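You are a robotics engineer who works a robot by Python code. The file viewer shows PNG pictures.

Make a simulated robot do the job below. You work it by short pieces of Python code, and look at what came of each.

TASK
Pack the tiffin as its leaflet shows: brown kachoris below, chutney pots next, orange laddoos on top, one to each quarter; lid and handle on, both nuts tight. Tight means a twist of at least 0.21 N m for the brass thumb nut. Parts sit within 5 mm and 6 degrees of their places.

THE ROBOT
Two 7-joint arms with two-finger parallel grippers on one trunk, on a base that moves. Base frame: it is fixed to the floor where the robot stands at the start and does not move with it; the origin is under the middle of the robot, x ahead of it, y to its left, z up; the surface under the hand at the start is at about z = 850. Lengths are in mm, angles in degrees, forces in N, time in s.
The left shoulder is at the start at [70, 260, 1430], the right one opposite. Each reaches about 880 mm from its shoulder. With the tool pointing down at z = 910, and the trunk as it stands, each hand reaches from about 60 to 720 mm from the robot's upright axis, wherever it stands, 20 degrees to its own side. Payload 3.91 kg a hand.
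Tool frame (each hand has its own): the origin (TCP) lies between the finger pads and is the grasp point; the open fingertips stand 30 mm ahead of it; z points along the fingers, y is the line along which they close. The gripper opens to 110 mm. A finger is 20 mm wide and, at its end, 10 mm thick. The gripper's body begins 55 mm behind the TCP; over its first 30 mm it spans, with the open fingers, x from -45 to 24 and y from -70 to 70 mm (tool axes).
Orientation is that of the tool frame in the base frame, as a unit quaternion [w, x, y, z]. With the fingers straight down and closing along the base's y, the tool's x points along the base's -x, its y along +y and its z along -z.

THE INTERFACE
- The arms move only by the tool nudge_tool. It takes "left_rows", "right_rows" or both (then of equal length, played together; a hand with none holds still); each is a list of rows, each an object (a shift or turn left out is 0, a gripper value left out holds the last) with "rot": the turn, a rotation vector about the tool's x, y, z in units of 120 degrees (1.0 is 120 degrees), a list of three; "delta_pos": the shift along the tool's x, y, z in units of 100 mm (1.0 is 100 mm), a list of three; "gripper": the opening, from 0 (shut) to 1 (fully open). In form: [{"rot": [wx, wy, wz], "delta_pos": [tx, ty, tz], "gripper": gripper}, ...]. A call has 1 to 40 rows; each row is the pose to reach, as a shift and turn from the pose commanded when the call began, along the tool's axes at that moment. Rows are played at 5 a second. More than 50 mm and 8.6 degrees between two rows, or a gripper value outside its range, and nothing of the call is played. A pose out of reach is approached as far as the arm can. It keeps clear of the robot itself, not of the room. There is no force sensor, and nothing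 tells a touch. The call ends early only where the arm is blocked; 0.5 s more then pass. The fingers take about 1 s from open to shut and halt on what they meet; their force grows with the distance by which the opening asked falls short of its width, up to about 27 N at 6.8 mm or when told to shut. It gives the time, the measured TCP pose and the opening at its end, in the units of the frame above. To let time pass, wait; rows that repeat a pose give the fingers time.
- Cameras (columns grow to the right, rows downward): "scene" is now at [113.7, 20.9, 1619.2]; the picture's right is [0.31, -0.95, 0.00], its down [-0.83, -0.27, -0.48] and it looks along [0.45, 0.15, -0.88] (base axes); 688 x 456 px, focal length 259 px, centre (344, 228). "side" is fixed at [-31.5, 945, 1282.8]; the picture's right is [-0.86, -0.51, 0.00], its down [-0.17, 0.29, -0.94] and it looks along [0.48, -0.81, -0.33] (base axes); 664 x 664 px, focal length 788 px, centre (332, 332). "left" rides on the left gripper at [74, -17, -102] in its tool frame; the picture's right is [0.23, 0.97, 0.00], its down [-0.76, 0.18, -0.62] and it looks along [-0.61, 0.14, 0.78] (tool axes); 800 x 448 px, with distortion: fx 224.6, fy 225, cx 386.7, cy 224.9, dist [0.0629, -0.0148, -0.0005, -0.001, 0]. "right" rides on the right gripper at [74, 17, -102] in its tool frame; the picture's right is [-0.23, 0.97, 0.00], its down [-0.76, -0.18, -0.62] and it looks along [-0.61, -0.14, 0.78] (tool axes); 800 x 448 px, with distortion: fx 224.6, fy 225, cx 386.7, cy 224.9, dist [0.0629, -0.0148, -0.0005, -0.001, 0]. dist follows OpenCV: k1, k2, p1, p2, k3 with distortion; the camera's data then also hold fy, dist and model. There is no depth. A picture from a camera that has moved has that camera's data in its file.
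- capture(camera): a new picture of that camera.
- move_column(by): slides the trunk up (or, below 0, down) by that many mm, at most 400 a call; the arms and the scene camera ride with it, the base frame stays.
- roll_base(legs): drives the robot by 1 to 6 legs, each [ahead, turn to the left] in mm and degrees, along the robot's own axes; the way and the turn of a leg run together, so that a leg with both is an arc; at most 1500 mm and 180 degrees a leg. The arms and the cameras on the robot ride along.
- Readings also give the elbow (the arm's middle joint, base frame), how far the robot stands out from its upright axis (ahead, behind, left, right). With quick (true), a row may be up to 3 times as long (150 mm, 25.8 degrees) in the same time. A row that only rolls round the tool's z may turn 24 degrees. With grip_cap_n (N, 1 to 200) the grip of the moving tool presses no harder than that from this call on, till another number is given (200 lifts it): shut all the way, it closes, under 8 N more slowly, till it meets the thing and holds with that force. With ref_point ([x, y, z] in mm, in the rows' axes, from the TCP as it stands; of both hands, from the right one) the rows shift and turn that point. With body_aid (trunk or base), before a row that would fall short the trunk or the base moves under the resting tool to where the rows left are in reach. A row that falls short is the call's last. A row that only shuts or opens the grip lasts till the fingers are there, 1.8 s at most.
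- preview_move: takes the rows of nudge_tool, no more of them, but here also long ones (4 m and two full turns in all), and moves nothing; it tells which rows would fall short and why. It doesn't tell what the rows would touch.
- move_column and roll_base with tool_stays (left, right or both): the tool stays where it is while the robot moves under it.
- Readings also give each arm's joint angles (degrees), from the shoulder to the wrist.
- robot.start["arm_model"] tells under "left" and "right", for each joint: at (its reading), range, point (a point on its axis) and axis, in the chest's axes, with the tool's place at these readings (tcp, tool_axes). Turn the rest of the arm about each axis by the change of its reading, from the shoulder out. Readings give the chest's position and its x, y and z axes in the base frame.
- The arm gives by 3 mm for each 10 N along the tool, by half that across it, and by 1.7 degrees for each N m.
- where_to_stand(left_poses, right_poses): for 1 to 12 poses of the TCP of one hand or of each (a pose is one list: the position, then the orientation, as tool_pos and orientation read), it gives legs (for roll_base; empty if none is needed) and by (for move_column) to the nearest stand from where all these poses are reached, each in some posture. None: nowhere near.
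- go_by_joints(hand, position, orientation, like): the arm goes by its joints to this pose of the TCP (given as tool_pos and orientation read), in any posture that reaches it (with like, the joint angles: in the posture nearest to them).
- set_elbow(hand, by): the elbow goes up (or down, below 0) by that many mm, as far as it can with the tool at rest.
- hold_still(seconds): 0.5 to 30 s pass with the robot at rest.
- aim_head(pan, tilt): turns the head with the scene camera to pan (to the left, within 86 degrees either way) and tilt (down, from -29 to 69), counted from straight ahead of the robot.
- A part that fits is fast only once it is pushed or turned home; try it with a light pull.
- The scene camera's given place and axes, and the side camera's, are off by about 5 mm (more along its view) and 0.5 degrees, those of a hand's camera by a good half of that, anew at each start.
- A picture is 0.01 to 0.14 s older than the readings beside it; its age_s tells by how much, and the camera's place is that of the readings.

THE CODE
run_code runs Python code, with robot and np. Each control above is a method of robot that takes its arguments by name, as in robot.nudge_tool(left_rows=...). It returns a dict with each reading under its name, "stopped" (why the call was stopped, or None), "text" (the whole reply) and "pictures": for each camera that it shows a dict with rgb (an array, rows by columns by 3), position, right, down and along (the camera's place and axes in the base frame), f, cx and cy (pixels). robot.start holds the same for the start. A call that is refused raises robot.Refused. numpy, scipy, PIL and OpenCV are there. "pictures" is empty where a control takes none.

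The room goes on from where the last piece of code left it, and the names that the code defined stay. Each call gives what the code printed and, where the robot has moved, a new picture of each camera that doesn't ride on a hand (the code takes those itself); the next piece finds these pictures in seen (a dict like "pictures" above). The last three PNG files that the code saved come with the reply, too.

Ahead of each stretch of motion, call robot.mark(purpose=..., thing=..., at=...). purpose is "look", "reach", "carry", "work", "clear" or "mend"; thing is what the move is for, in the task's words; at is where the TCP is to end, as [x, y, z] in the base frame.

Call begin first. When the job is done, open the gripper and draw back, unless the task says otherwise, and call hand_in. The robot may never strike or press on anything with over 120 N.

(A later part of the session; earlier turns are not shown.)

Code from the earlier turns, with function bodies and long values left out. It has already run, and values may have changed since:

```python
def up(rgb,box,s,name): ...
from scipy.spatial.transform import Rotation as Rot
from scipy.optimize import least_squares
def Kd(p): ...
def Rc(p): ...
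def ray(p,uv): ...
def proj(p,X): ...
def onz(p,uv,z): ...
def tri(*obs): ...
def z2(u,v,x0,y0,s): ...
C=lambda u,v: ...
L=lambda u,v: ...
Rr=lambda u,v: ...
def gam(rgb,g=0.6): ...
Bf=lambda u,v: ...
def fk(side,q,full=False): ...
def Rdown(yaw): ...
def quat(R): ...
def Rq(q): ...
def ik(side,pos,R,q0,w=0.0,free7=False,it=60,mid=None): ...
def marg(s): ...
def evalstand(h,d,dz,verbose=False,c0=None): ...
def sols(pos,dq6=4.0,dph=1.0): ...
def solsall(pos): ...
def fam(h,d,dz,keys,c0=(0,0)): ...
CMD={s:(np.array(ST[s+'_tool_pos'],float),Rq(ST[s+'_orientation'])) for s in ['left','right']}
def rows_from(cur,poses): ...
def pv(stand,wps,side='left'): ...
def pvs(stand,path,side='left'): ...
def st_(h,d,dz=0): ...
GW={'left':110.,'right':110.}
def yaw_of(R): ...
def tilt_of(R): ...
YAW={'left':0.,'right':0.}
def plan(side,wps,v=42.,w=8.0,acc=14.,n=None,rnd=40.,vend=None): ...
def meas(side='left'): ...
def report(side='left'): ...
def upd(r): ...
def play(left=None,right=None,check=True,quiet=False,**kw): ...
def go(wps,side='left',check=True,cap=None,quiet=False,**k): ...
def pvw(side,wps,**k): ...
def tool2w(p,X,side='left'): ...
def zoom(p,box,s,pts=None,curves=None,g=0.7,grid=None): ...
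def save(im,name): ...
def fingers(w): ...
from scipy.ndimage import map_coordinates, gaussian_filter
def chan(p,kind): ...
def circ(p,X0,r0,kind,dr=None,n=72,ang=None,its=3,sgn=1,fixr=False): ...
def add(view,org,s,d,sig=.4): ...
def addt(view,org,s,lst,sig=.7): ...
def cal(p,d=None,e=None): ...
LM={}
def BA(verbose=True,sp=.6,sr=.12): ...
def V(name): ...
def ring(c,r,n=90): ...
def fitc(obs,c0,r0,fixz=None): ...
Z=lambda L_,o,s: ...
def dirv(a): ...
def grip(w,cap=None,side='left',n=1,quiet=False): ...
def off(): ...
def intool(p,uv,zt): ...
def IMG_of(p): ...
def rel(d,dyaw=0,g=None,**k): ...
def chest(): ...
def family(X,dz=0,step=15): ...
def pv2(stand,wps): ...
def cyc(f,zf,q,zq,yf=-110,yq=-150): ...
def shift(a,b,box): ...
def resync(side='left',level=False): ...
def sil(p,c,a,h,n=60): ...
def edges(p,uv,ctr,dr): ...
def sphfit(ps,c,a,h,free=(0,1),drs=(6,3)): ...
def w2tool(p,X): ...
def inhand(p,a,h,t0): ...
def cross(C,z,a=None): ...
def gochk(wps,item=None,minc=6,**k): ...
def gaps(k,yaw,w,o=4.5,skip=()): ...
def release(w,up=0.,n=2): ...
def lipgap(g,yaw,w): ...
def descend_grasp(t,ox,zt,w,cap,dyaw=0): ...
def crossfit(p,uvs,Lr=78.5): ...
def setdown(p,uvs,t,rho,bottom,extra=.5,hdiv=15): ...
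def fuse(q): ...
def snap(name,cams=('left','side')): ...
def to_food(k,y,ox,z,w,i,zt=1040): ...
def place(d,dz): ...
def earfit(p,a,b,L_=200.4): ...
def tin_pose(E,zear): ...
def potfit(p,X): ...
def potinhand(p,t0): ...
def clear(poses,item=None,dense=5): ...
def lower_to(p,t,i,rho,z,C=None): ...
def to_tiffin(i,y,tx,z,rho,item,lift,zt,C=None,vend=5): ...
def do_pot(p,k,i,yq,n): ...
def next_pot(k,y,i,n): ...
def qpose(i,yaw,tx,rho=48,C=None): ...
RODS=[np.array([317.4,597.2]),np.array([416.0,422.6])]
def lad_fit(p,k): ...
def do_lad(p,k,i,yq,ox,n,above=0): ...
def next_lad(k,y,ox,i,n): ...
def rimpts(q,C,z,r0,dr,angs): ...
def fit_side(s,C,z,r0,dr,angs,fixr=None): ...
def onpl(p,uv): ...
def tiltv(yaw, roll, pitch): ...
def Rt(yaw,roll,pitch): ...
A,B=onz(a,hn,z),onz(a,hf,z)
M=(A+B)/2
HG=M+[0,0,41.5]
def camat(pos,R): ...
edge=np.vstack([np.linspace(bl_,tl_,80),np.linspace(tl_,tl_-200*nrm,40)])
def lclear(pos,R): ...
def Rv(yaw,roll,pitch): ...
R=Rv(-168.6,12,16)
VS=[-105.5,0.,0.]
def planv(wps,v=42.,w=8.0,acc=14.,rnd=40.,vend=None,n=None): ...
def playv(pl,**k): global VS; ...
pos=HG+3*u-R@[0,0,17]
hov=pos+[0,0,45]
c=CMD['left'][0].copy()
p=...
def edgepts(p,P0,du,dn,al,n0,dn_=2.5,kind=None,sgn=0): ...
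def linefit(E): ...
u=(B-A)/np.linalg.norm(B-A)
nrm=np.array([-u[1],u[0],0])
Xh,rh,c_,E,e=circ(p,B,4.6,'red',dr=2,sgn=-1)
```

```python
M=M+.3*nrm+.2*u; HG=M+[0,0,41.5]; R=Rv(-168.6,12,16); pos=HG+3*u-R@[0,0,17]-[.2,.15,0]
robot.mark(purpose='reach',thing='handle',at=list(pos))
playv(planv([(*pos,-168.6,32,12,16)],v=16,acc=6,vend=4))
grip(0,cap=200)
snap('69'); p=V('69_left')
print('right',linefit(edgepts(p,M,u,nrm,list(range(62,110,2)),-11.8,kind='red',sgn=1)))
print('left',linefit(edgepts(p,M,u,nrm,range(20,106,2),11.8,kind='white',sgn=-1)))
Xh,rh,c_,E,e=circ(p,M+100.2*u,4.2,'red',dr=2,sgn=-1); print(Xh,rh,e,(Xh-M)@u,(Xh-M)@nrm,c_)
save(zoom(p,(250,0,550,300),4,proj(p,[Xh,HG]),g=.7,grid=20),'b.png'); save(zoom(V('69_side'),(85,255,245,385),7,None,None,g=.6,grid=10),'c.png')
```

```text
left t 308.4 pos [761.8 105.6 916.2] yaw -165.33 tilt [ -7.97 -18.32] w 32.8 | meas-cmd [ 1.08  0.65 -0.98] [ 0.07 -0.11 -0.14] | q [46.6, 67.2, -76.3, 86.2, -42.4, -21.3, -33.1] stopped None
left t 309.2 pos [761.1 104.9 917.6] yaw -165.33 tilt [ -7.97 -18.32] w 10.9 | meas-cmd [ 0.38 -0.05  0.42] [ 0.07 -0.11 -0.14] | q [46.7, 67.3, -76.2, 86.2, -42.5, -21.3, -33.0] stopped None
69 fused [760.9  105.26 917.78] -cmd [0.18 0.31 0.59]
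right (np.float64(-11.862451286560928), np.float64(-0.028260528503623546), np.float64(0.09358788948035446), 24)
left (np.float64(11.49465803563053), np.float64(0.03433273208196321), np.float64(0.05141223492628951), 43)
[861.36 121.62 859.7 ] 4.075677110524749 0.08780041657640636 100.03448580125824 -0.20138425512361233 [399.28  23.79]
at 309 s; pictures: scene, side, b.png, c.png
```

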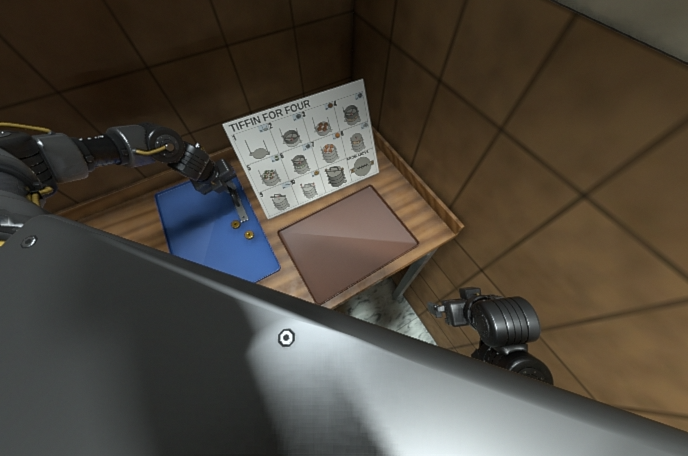

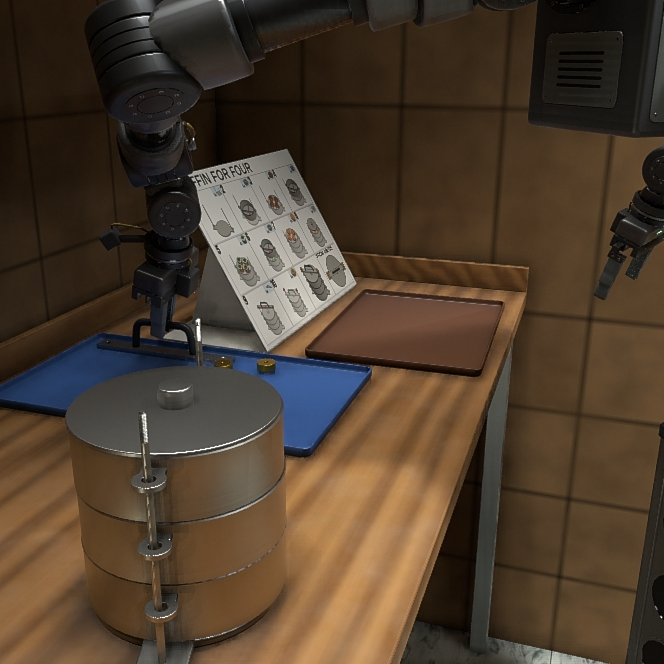

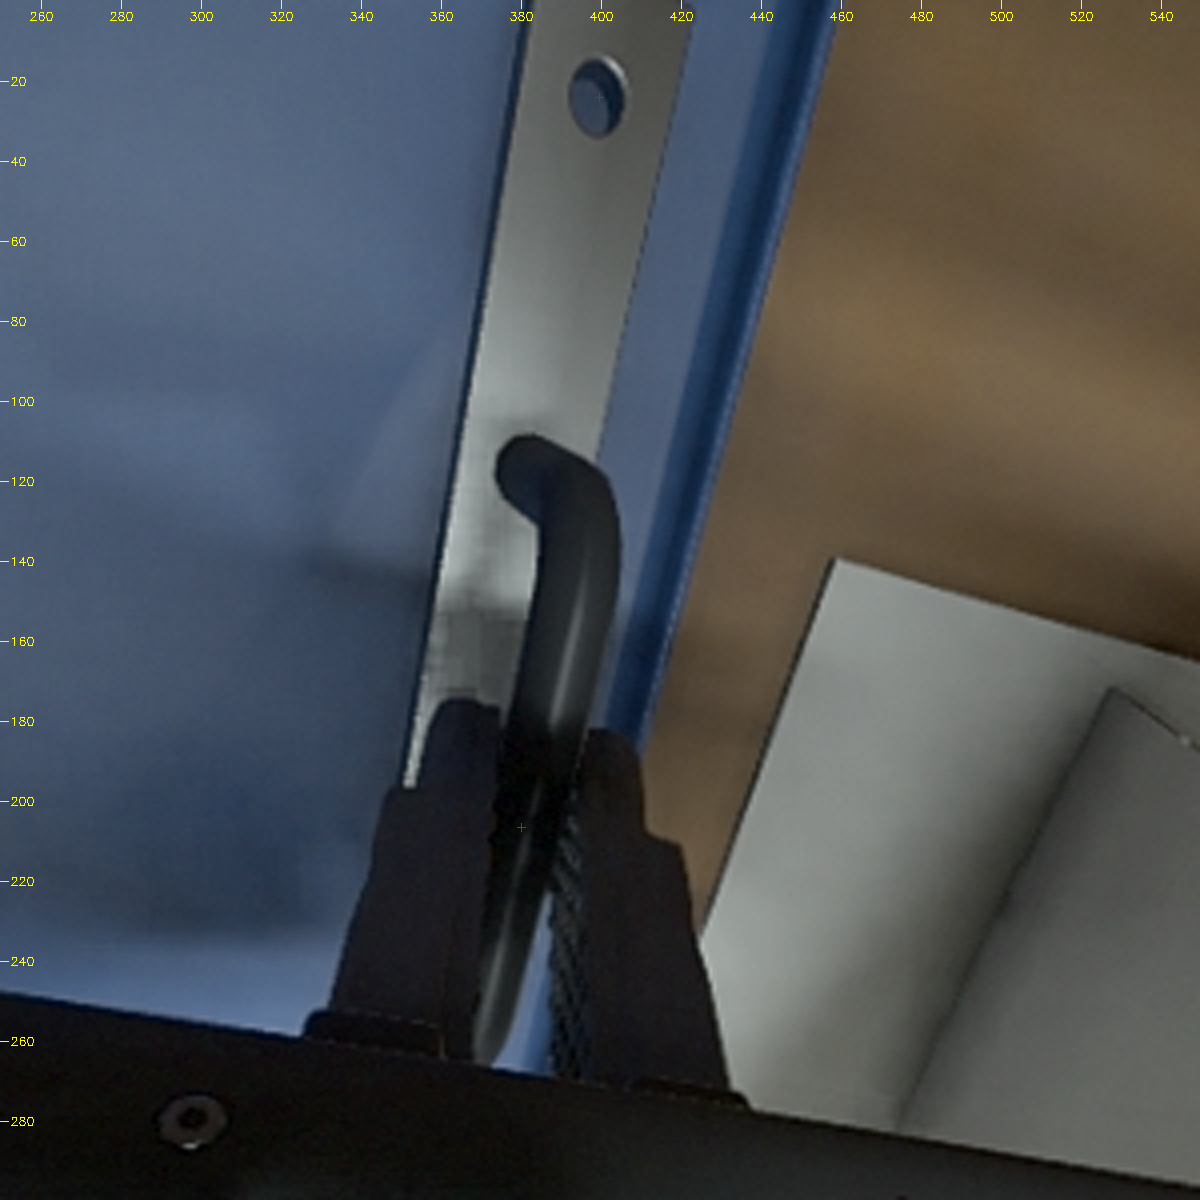

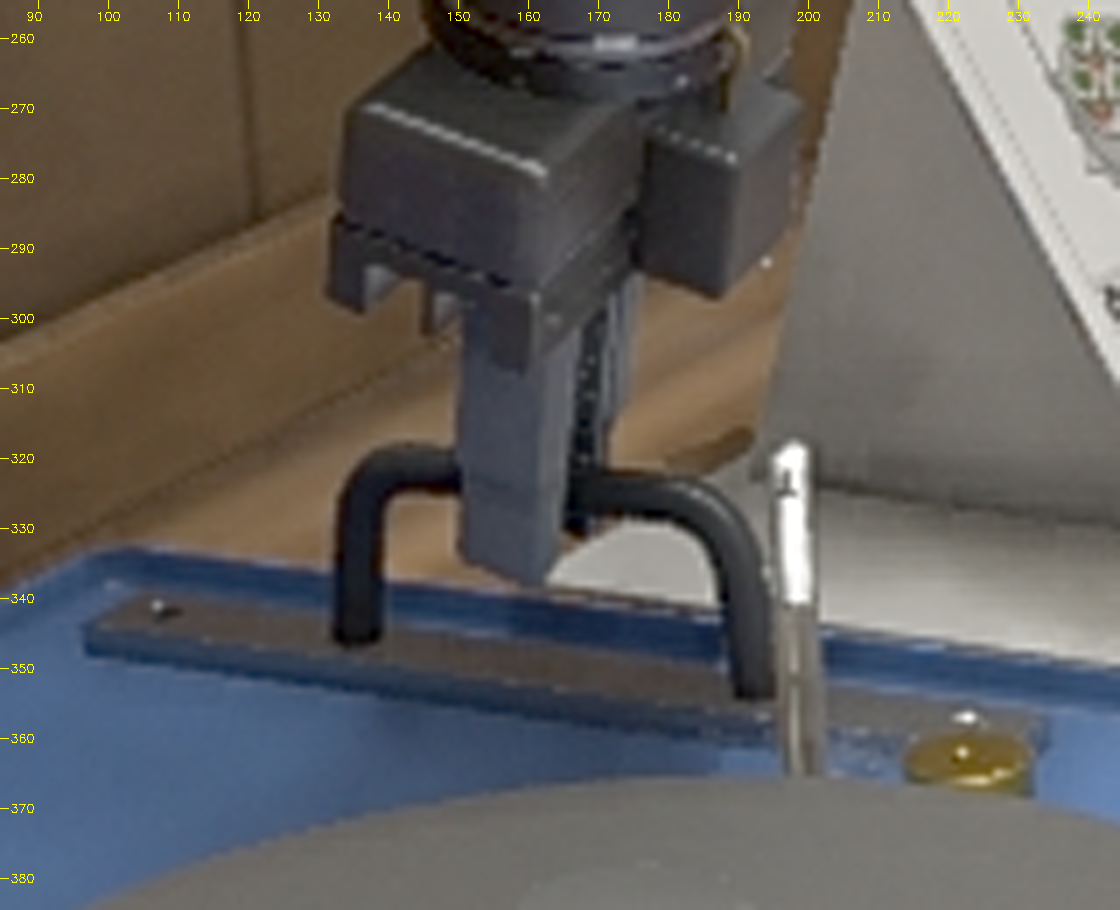

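```python
Rt_=Rq(p['st']['left_orientation']); M=M-.18*nrm-.15*u
HM_t=w2tool(p,M); HU_t=Rt_.T@u; HN_t=Rt_.T@nrm; HZ_t=Rt_.T@[0,0,1.]
def hframe(pos,R): return pos+R@HM_t,R@HU_t,R@HN_t,R@HZ_t
def hpts(pos,R):
    m,a_,n_,z_=hframe(pos,R); return np.array([m+s*a_+t*n_-7*z_ for s in np.linspace(-115,115,24) for t in (-12,0,12)])
R2=Rv(-60.5,12,16); print(R2@HU_t,np.degrees(np.arctan2(*(R2@HU_t)[1::-1])),R2@HZ_t)
yh=-60.5+119.55-np.degrees(np.arctan2(*(R2@HU_t)[1::-1])); R2=Rv(yh,12,16)
g=np.array([367.0,509.3,1073])-R2@HM_t+[.6,1.0,-1.3]; c=CMD['left'][0].copy()
W=[(c[0]-2,c[1]+10,975,-168.6),(725,250,1060,-160),(600,460,1140,-100),(460,520,1155,yh-3),(g[0],g[1],1155,yh),(*g,yh)]
pl=planv(W,rnd=[30,100,110,50,18],v=38,acc=8,vend=4,w=7)
tips=np.array([[*RODS[0],1060],[*RODS[1],1060]]); worst=[]
for a_ in pl:
    H=hpts(a_[0],a_[1]); worst.append((min(np.hypot(np.linalg.norm(H[:,:2]-t_[:2],axis=1),np.maximum(0,H[:,2]-1060)).min() for t_ in tips),np.linalg.norm(H[:,None]-edge[None],axis=2).min(),min(lclear(a_[0],a_[1]).values())))
print(len(pl),g,yh); print(np.round(worst).T)
print(robot.preview_move(left_rows=rows_from(CMD['left'],pl))['text'][:300])
```

```text
[-0.49  0.87 -0.  ] 119.55827093895626 [-0.  0.  1.]
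29 [ 365.09  507.21 1129.78] -60.50827093895626
[[404. 402. 398. 386. 362. 337. 312. 289. 268. 251. 237. 224. 210. 196. 181. 165. 150. 134. 117. 100.  86.  67.  50.  36.  30.  25.  15.   9.   7.]
 [ 56.  56.  59.  73.  99. 129. 157. 185. 209. 229. 245. 262. 280. 299. 318. 337. 356. 375. 395. 415. 436. 454. 466. 476. 483. 488. 487. 486. 485.]
 [ 26.  27.  28.  42.  71. 103. 135. 167. 199. 228. 254. 282. 309. 338. 366. 390. 414. 437. 460. 478. 498. 516. 530. 542. 552. 557. 556. 554. 553.]]
every row is in reach
at 309 s; pictures: scene, side
```

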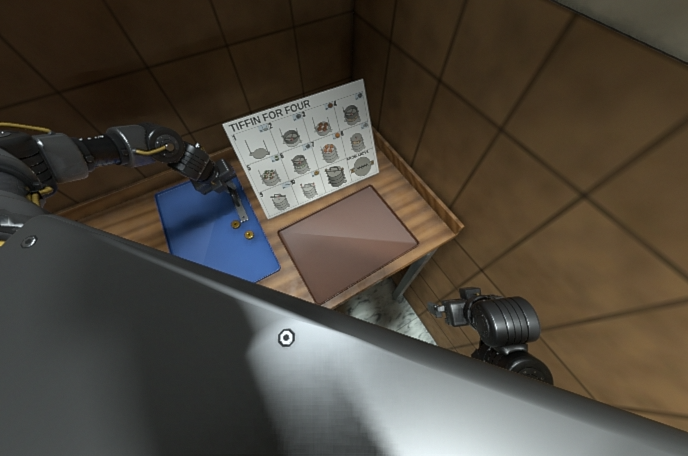

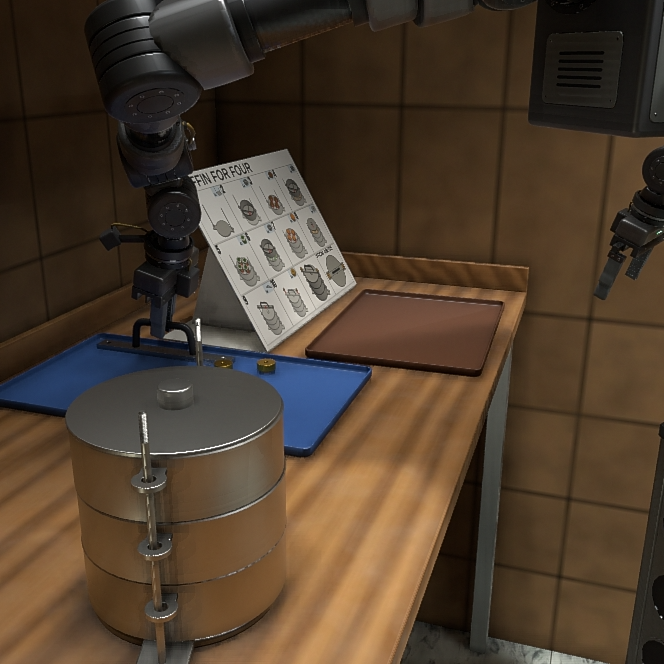

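```python
W[0]=(c[0],c[1]+1,975,-168.6); pl=planv(W,rnd=[28,100,110,50,18],v=38,acc=8,vend=4,w=7)
robot.mark(purpose='carry',thing='handle onto the rods',at=[g[0],g[1],1100])
playv(pl)
def hview(n):
    snap(n); q=V(n+'_left'); s=V(n+'_side'); m,a_,n_,z_=hframe(q['st']['left_tool_pos'],Rq(q['st']['left_orientation']))
    print('holes',m+100.2*a_,m-100.2*a_,'up',z_)
    return q,s,m,a_,n_,z_
q,s,m,a_,n_,z_=hview('70')
print('right',linefit(edgepts(q,m,a_,n_,list(range(62,110,2)),-11.7)),'left',linefit(edgepts(q,m,a_,n_,range(20,106,2),11.7)))
save(zoom(q,(365,0,435,60),16,proj(q,[m+100.2*a_,[*RODS[0],1060]]),g=.7,grid=5),'a.png')
save(zoom(q,(250,0,550,300),3,proj(q,[m+100.2*a_]),g=.7,grid=20),'b.png')
ol=np.array([m+s_*a_+t*n_ for s_ in np.linspace(-114,114,30) for t in (-11.7,11.7)])
save(zoom(s,(100,270,240,450),7,proj(s,[m+100.2*a_,m-100.2*a_]),[proj(s,ol)],g=.6,grid=10),'c.png')
```

```text
left t 315.4 pos [ 365.5  505.8 1130.5] yaw -57.09 tilt [20.08 -1.88] w 10.9 | meas-cmd [ 0.41 -1.41  0.72] [ 0.27  0.06 -0.02] | q [52.8, 144.2, -108.1, 131.5, -44.5, -20.8, 49.9] stopped None
70 fused [ 365.41  505.16 1130.73] -cmd [ 0.33 -2.05  0.95]
holes [ 318.48  595.66 1072.92] [ 417.25  421.29 1072.4 ] up [ 0. -0.  1.]
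right (np.float64(-11.545644917362734), np.float64(0.07552450134756332), np.float64(0.05395445364332633), 24) left (np.float64(11.846063079226893), np.float64(-0.054736611559691624), np.float64(0.07918969270976679), 43)
at 315 s; pictures: scene, side, a.png, b.png, c.png
```

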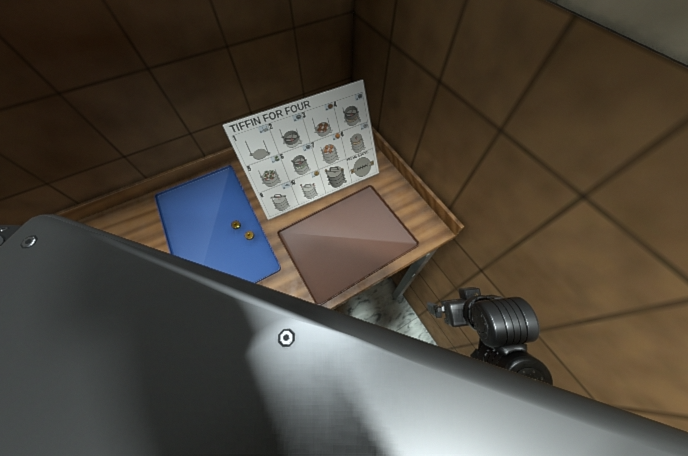

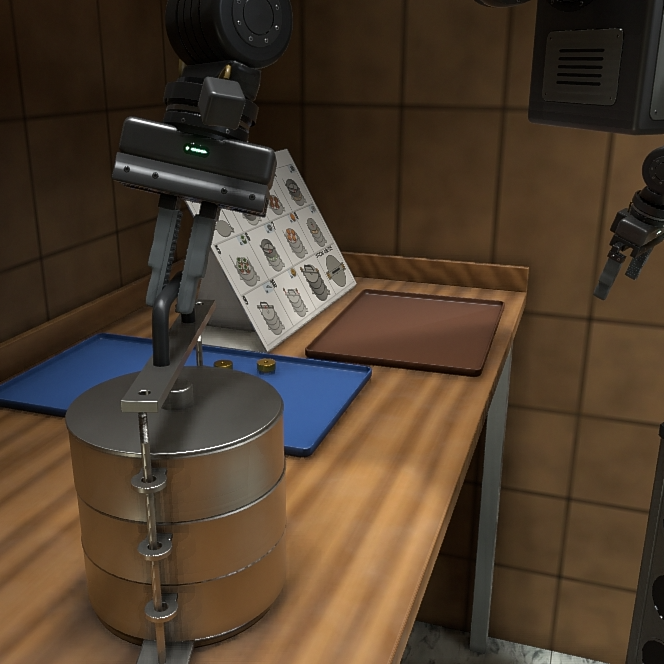

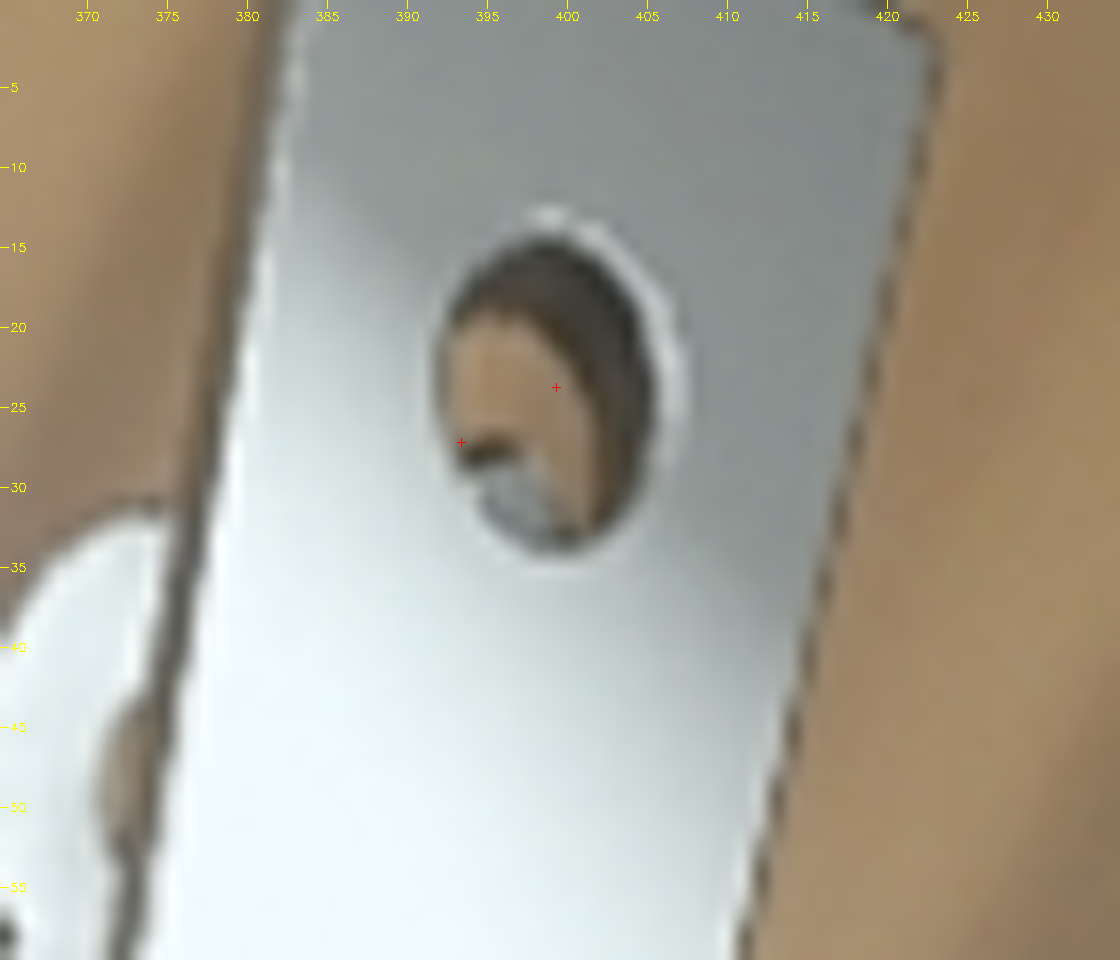

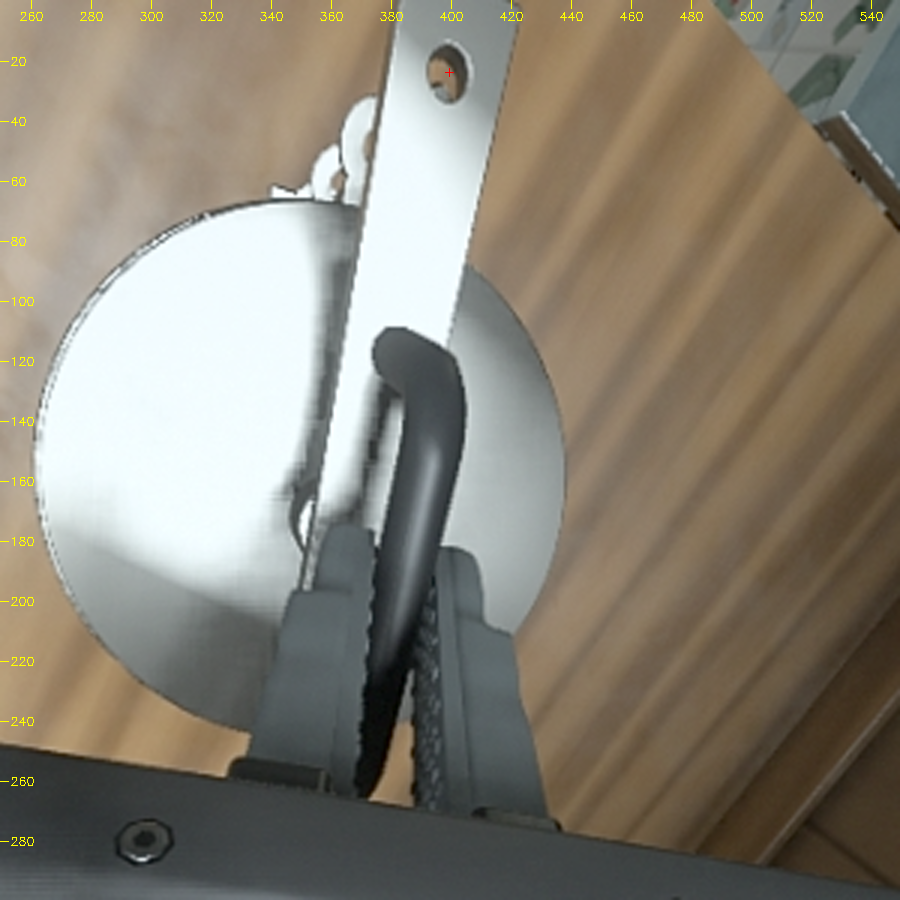

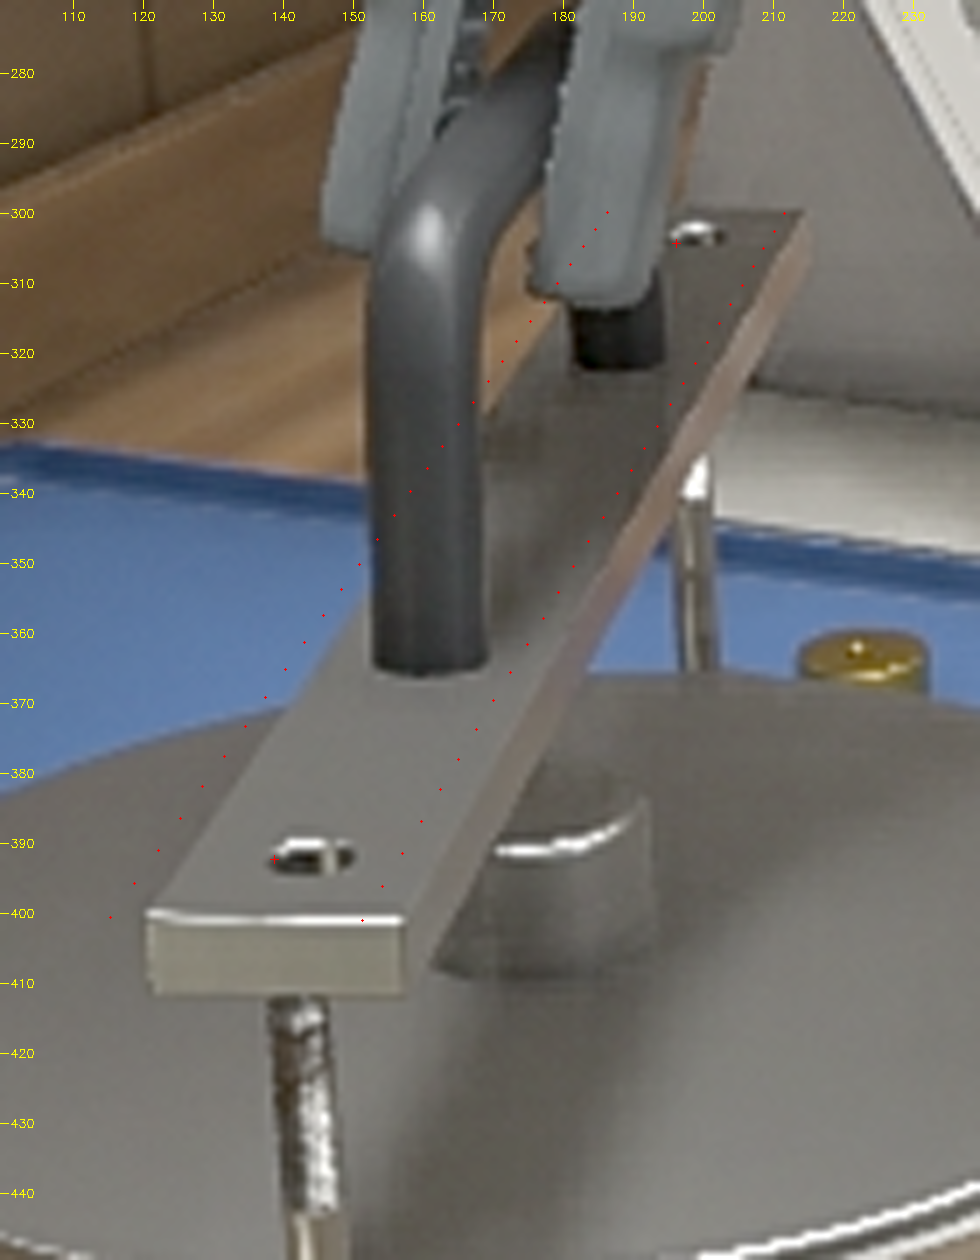

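```python
hL=m+100.2*a_
tipw=onz(q,(396.3,33.2),1059.5); print('hand cam: tip',tipw,'tip-hole',(tipw-hL)[:2],'along',(tipw-hL)@a_,'across',(tipw-hL)@n_)
save(zoom(q,(385,10,415,45),30,None,[proj(q,ring(tipw,2.9)),proj(q,ring(tipw+[0,0,.7],2.0)),proj(q,ring(hL,4.1)),proj(q,ring(hL-[0,0,7],4.1))],g=.9,grid=5),'a.png')
s0=V('68_side')
save(np.hstack([zoom(s0,(130,380,160,450),14,g=.8,grid=5),zoom(s,(130,380,160,450),14,g=.8,grid=5)]),'b.png')
save(np.hstack([zoom(s0,(185,295,215,365),14,g=.8,grid=5),zoom(s,(185,295,215,365),14,g=.8,grid=5)]),'c.png')
```

```text
hand cam: tip [ 320.8   596.76 1059.5 ] tip-hole [2.32 1.1 ] along -0.22629591771214186 across -2.5562616812797496
at 315 s; pictures: a.png, b.png, c.png
```

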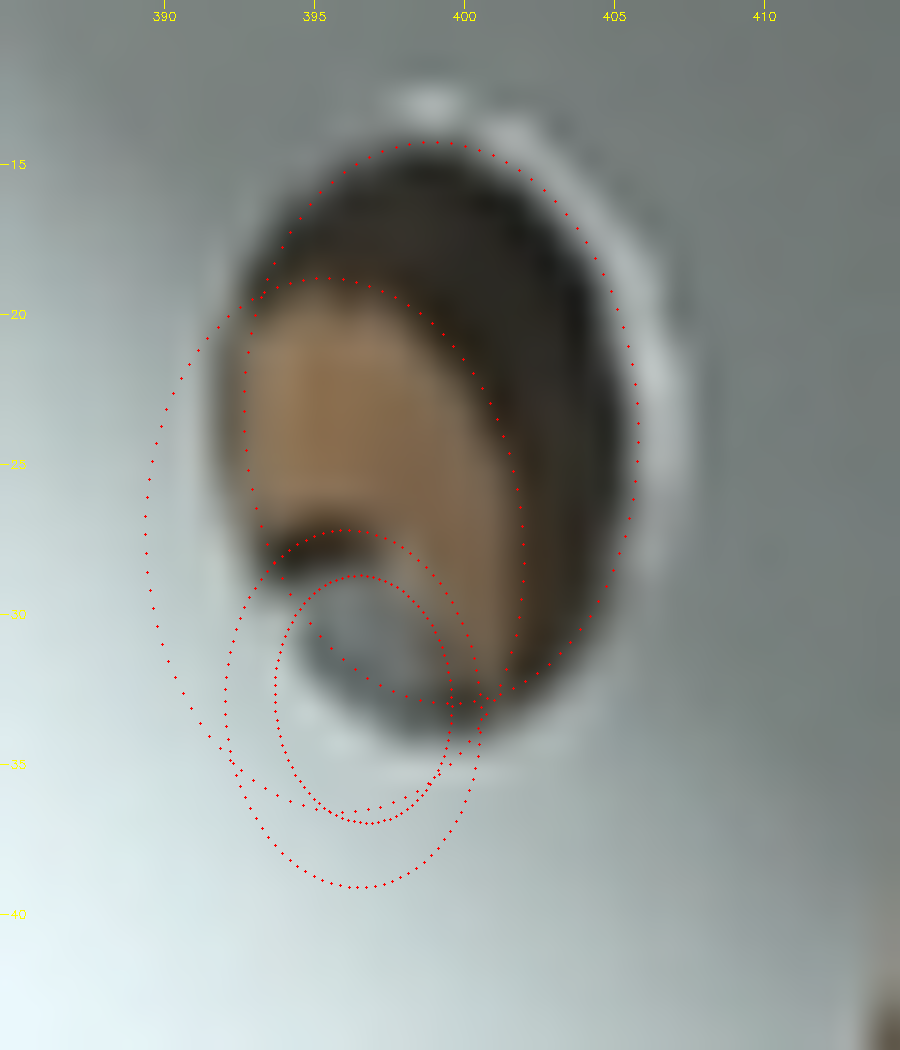

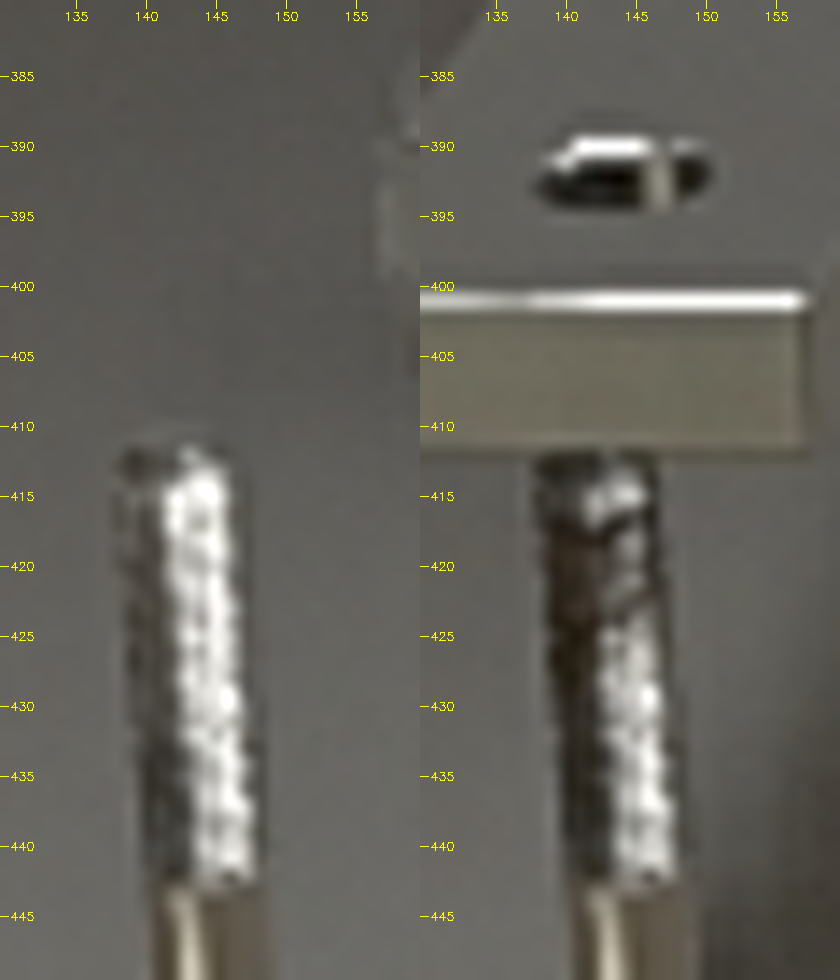

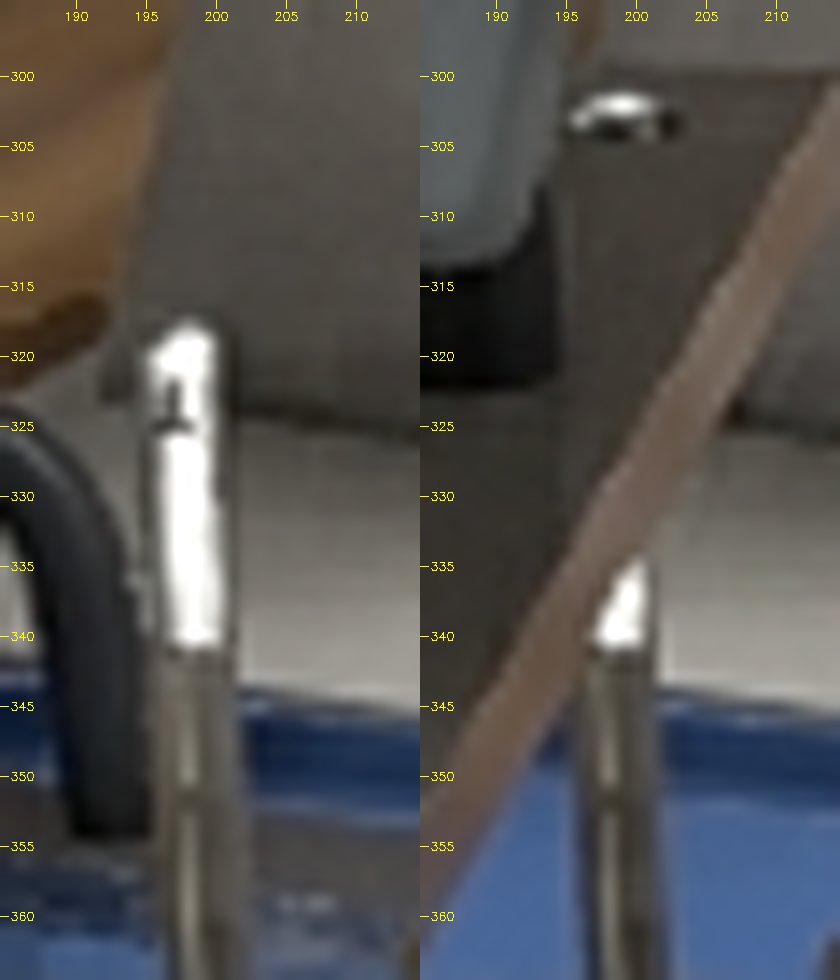

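```python
c=CMD['left'][0]+[2.1,1.0,-3.5]
playv(planv([(*c,VS[0])],n=2))
q,s,m,a_,n_,z_=hview('71'); hL=m+100.2*a_
save(zoom(q,(385,10,415,45),24,None,[proj(q,ring(np.r_[hL[:2],1059.5],2.9)),proj(q,ring(hL,4.1))],g=.9,grid=5),'a.png')
save(np.hstack([zoom(s,(130,380,160,450),14,g=.8,grid=5),zoom(s,(185,295,215,365),14,g=.8,grid=5)]),'b.png')
```

```text
left t 316.1 pos [ 366.8  505.7 1127.5] yaw -57.09 tilt [20.08 -1.88] w 10.9 | meas-cmd [-0.39 -2.51  1.22] [ 0.27  0.06 -0.02] | q [49.6, 142.6, -109.7, 131.1, -40.1, -21.1, 50.0] stopped None
71 fused [ 367.    505.76 1127.3 ] -cmd [-0.19 -2.44  1.02]
holes [ 320.11  596.28 1069.47] [ 418.85  421.89 1068.98] up [ 0. -0.  1.]
at 316 s; pictures: scene, side, a.png, b.png
```

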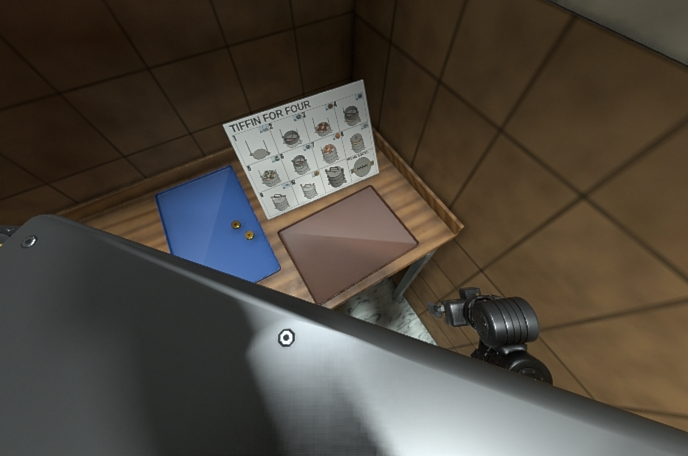

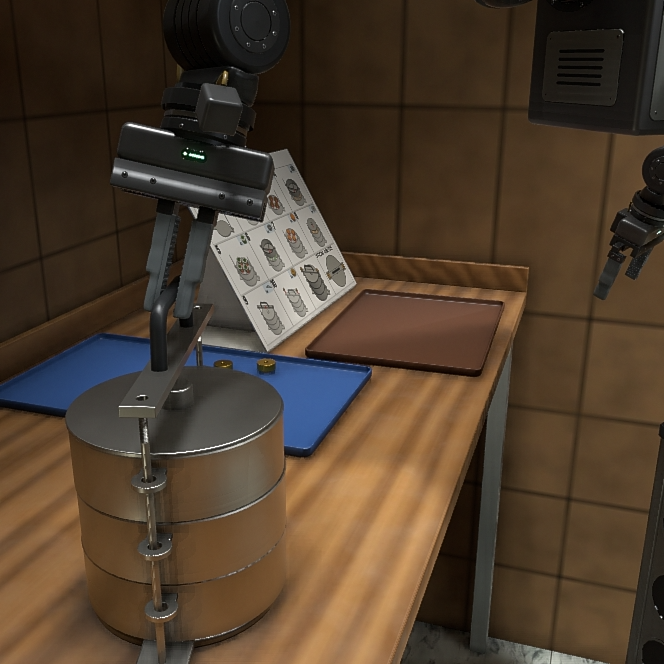

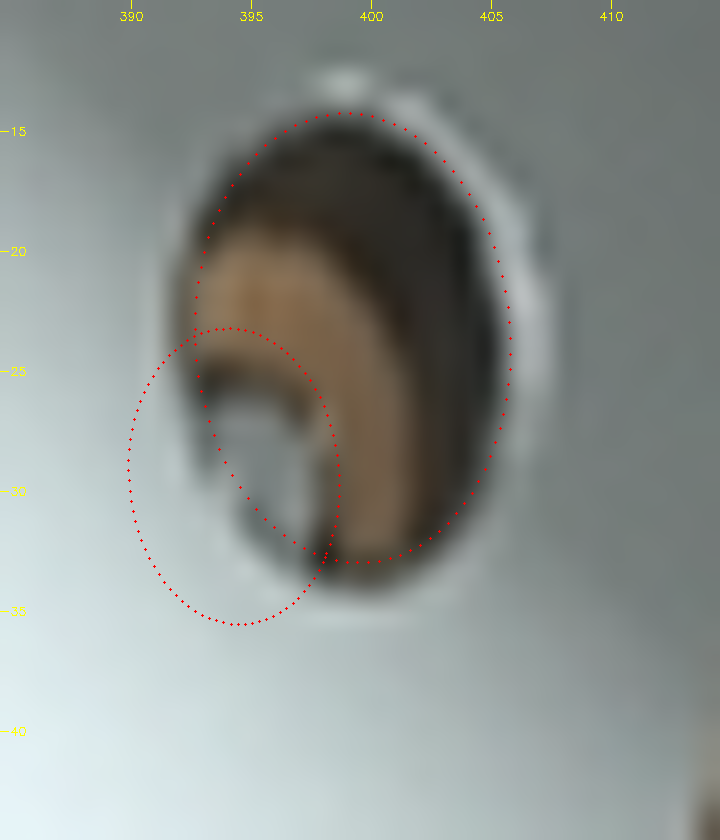

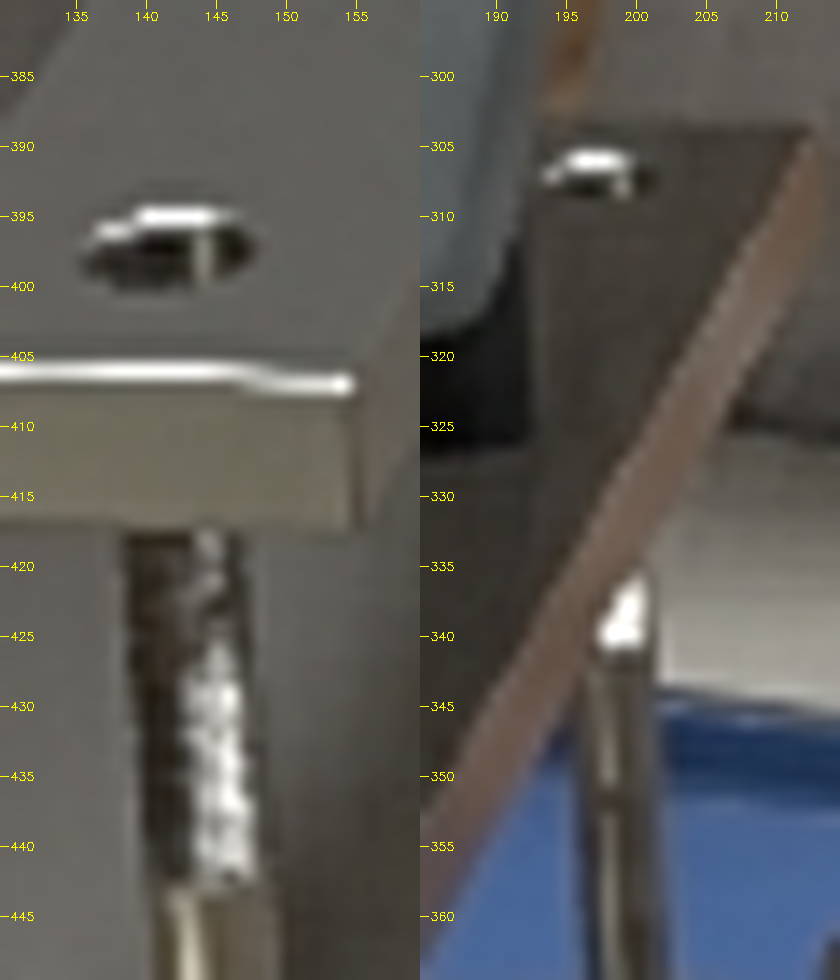

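```python
c=CMD['left'][0]+[.3,.2,-10]
playv(planv([(*c,VS[0])],v=5,acc=4,vend=4))
o=off(); assert o[2]<3.2,o
c=CMD['left'][0]+[0,0,-18.5]
playv(planv([(*c,VS[0])],v=7,acc=4,vend=2.5))
q,s,m,a_,n_,z_=hview('72')
save(zoom(q,(250,0,550,300),3,proj(q,[m+100.2*a_]),g=.7,grid=20),'a.png')
save(zoom(s,(60,290,300,490),5,g=.6,grid=10),'c.png')
```

```text
left t 317.3 pos [ 366.7  506.9 1117.3] yaw -57.12 tilt [19.92 -1.93] w 10.9 | meas-cmd [-0.79 -1.51  1.02] [ 0.11  0.02 -0.03] | q [47.5, 140.5, -112.4, 130.4, -35.3, -22.2, 49.7] stopped None
left t 318.4 pos [ 367.2  506.4 1102.9] yaw -57.09 tilt [20.28 -2.25] w 10.9 | meas-cmd [-0.29 -2.01  5.12] [ 0.47 -0.29 -0.14] | q [49.5, 138.7, -115.0, 129.5, -34.5, -24.3, 49.4] stopped None
72 fused [ 367.11  506.89 1103.42] -cmd [-0.38 -1.51  5.64]
holes [ 320.58  597.67 1045.72] [ 419.26  423.26 1045.04] up [-0.01 -0.01  1.  ]
at 318 s; pictures: scene, side, a.png, c.png
```

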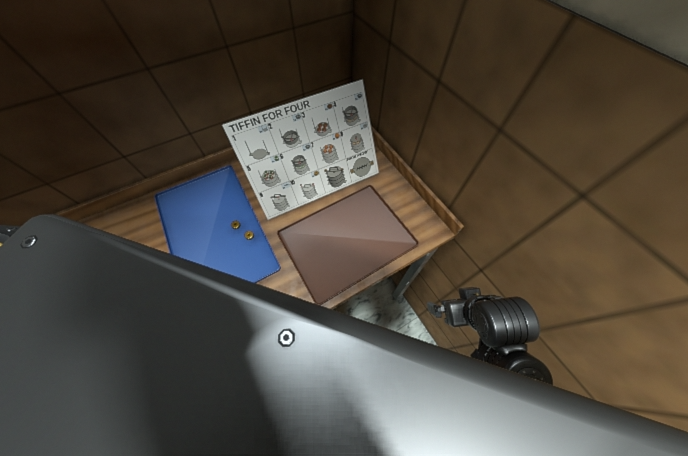

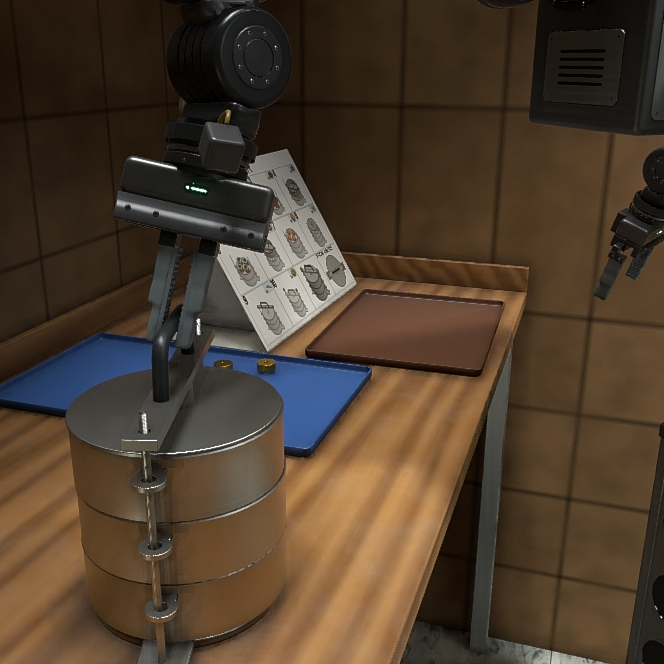

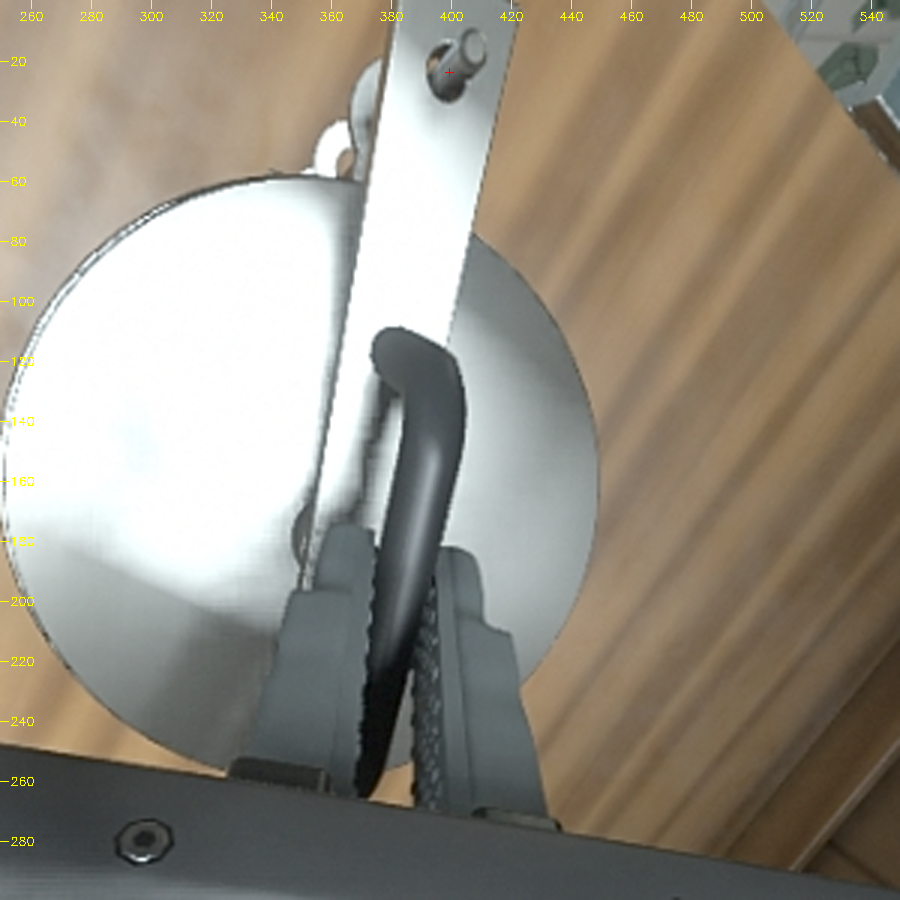

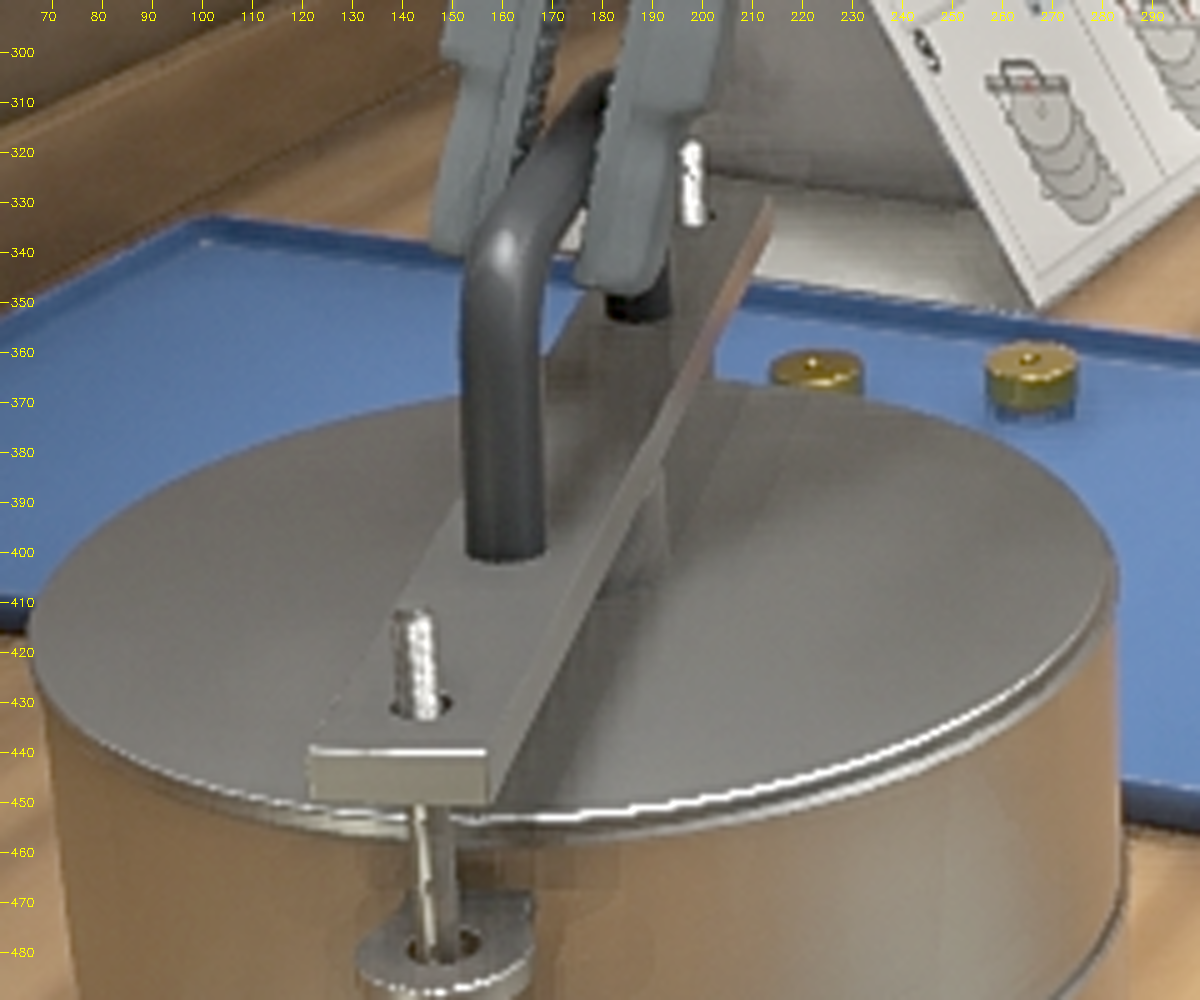

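```python
N2=LM['nut2'].copy(); c=CMD['left'][0].copy()
robot.mark(purpose='clear',thing='handle',at=[c[0],c[1],1150]); release(30,up=3.8)
snap('73'); save(zoom(V('73_side'),(60,290,300,490),4,g=.6,grid=10),'c.png')
c=CMD['left'][0].copy(); R=CMD['left'][1]; up=c-R[:,2]*42
W=[(*up,VS[0],30,12,16),(500,495,1150,-66,38,5,6),(610,280,1040,-74,42,0,0),(N2[0],N2[1],965,-78.6,42,0,0),(N2[0],N2[1],920,-78.6,42,0,0)]
pl=planv(W,rnd=[14,100,100,35],v=45,acc=10,vend=7,w=7.5)
print(len(pl),clear(pl),min(min(lclear(a_[0],a_[1]).values()) for a_ in pl)); print(np.array([a_[0] for a_ in pl[:6]]))
robot.mark(purpose='reach',thing='first brass thumb nut',at=[N2[0],N2[1],885])
playv(pl); snap('74'); p=V('74_left')
save(zoom(p,(300,110,520,270),6,proj(p,[N2,LM['nut1']]),g=.7,grid=10),'a.png'); save(zoom(V('74_side'),(60,290,300,490),5,g=.6,grid=10),'b.png')
```

```text
left t 319.7 pos [ 367.6  506.9 1102.8] yaw -57.16 tilt [19.93 -2.2 ] w 30.1 | meas-cmd [ 0.11 -1.51  1.22] [ 0.12 -0.23 -0.13] | q [49.2, 138.8, -114.7, 129.5, -34.6, -23.7, 49.5] stopped None
73 fused [ 367.33  507.46 1102.66] -cmd [-0.16 -0.95  1.07]
21 (68.5, 'fing', 5) 57.9
[[ 367.26  506.36 1107.26]
 [ 366.68  501.27 1121.41]
 [ 374.39  494.49 1140.96]
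 [ 407.5   494.45 1143.84]
 [ 448.91  493.33 1145.86]
 [ 488.31  478.32 1140.18]]
left t 324.4 pos [595.2  72.4 918.5] yaw -78.64 tilt [ 0.09 -0.07] w 42.3 | meas-cmd [ 0.19 -1.51 -1.5 ] [ 0.09 -0.07 -0.04] | q [48.9, 62.8, -79.3, 107.0, -69.1, -24.7, 85.5] stopped None
74 fused [594.89  71.6  918.67] -cmd [-0.12 -2.31 -1.33]
at 324 s; pictures: scene, side, c.png, a.png, b.png
```

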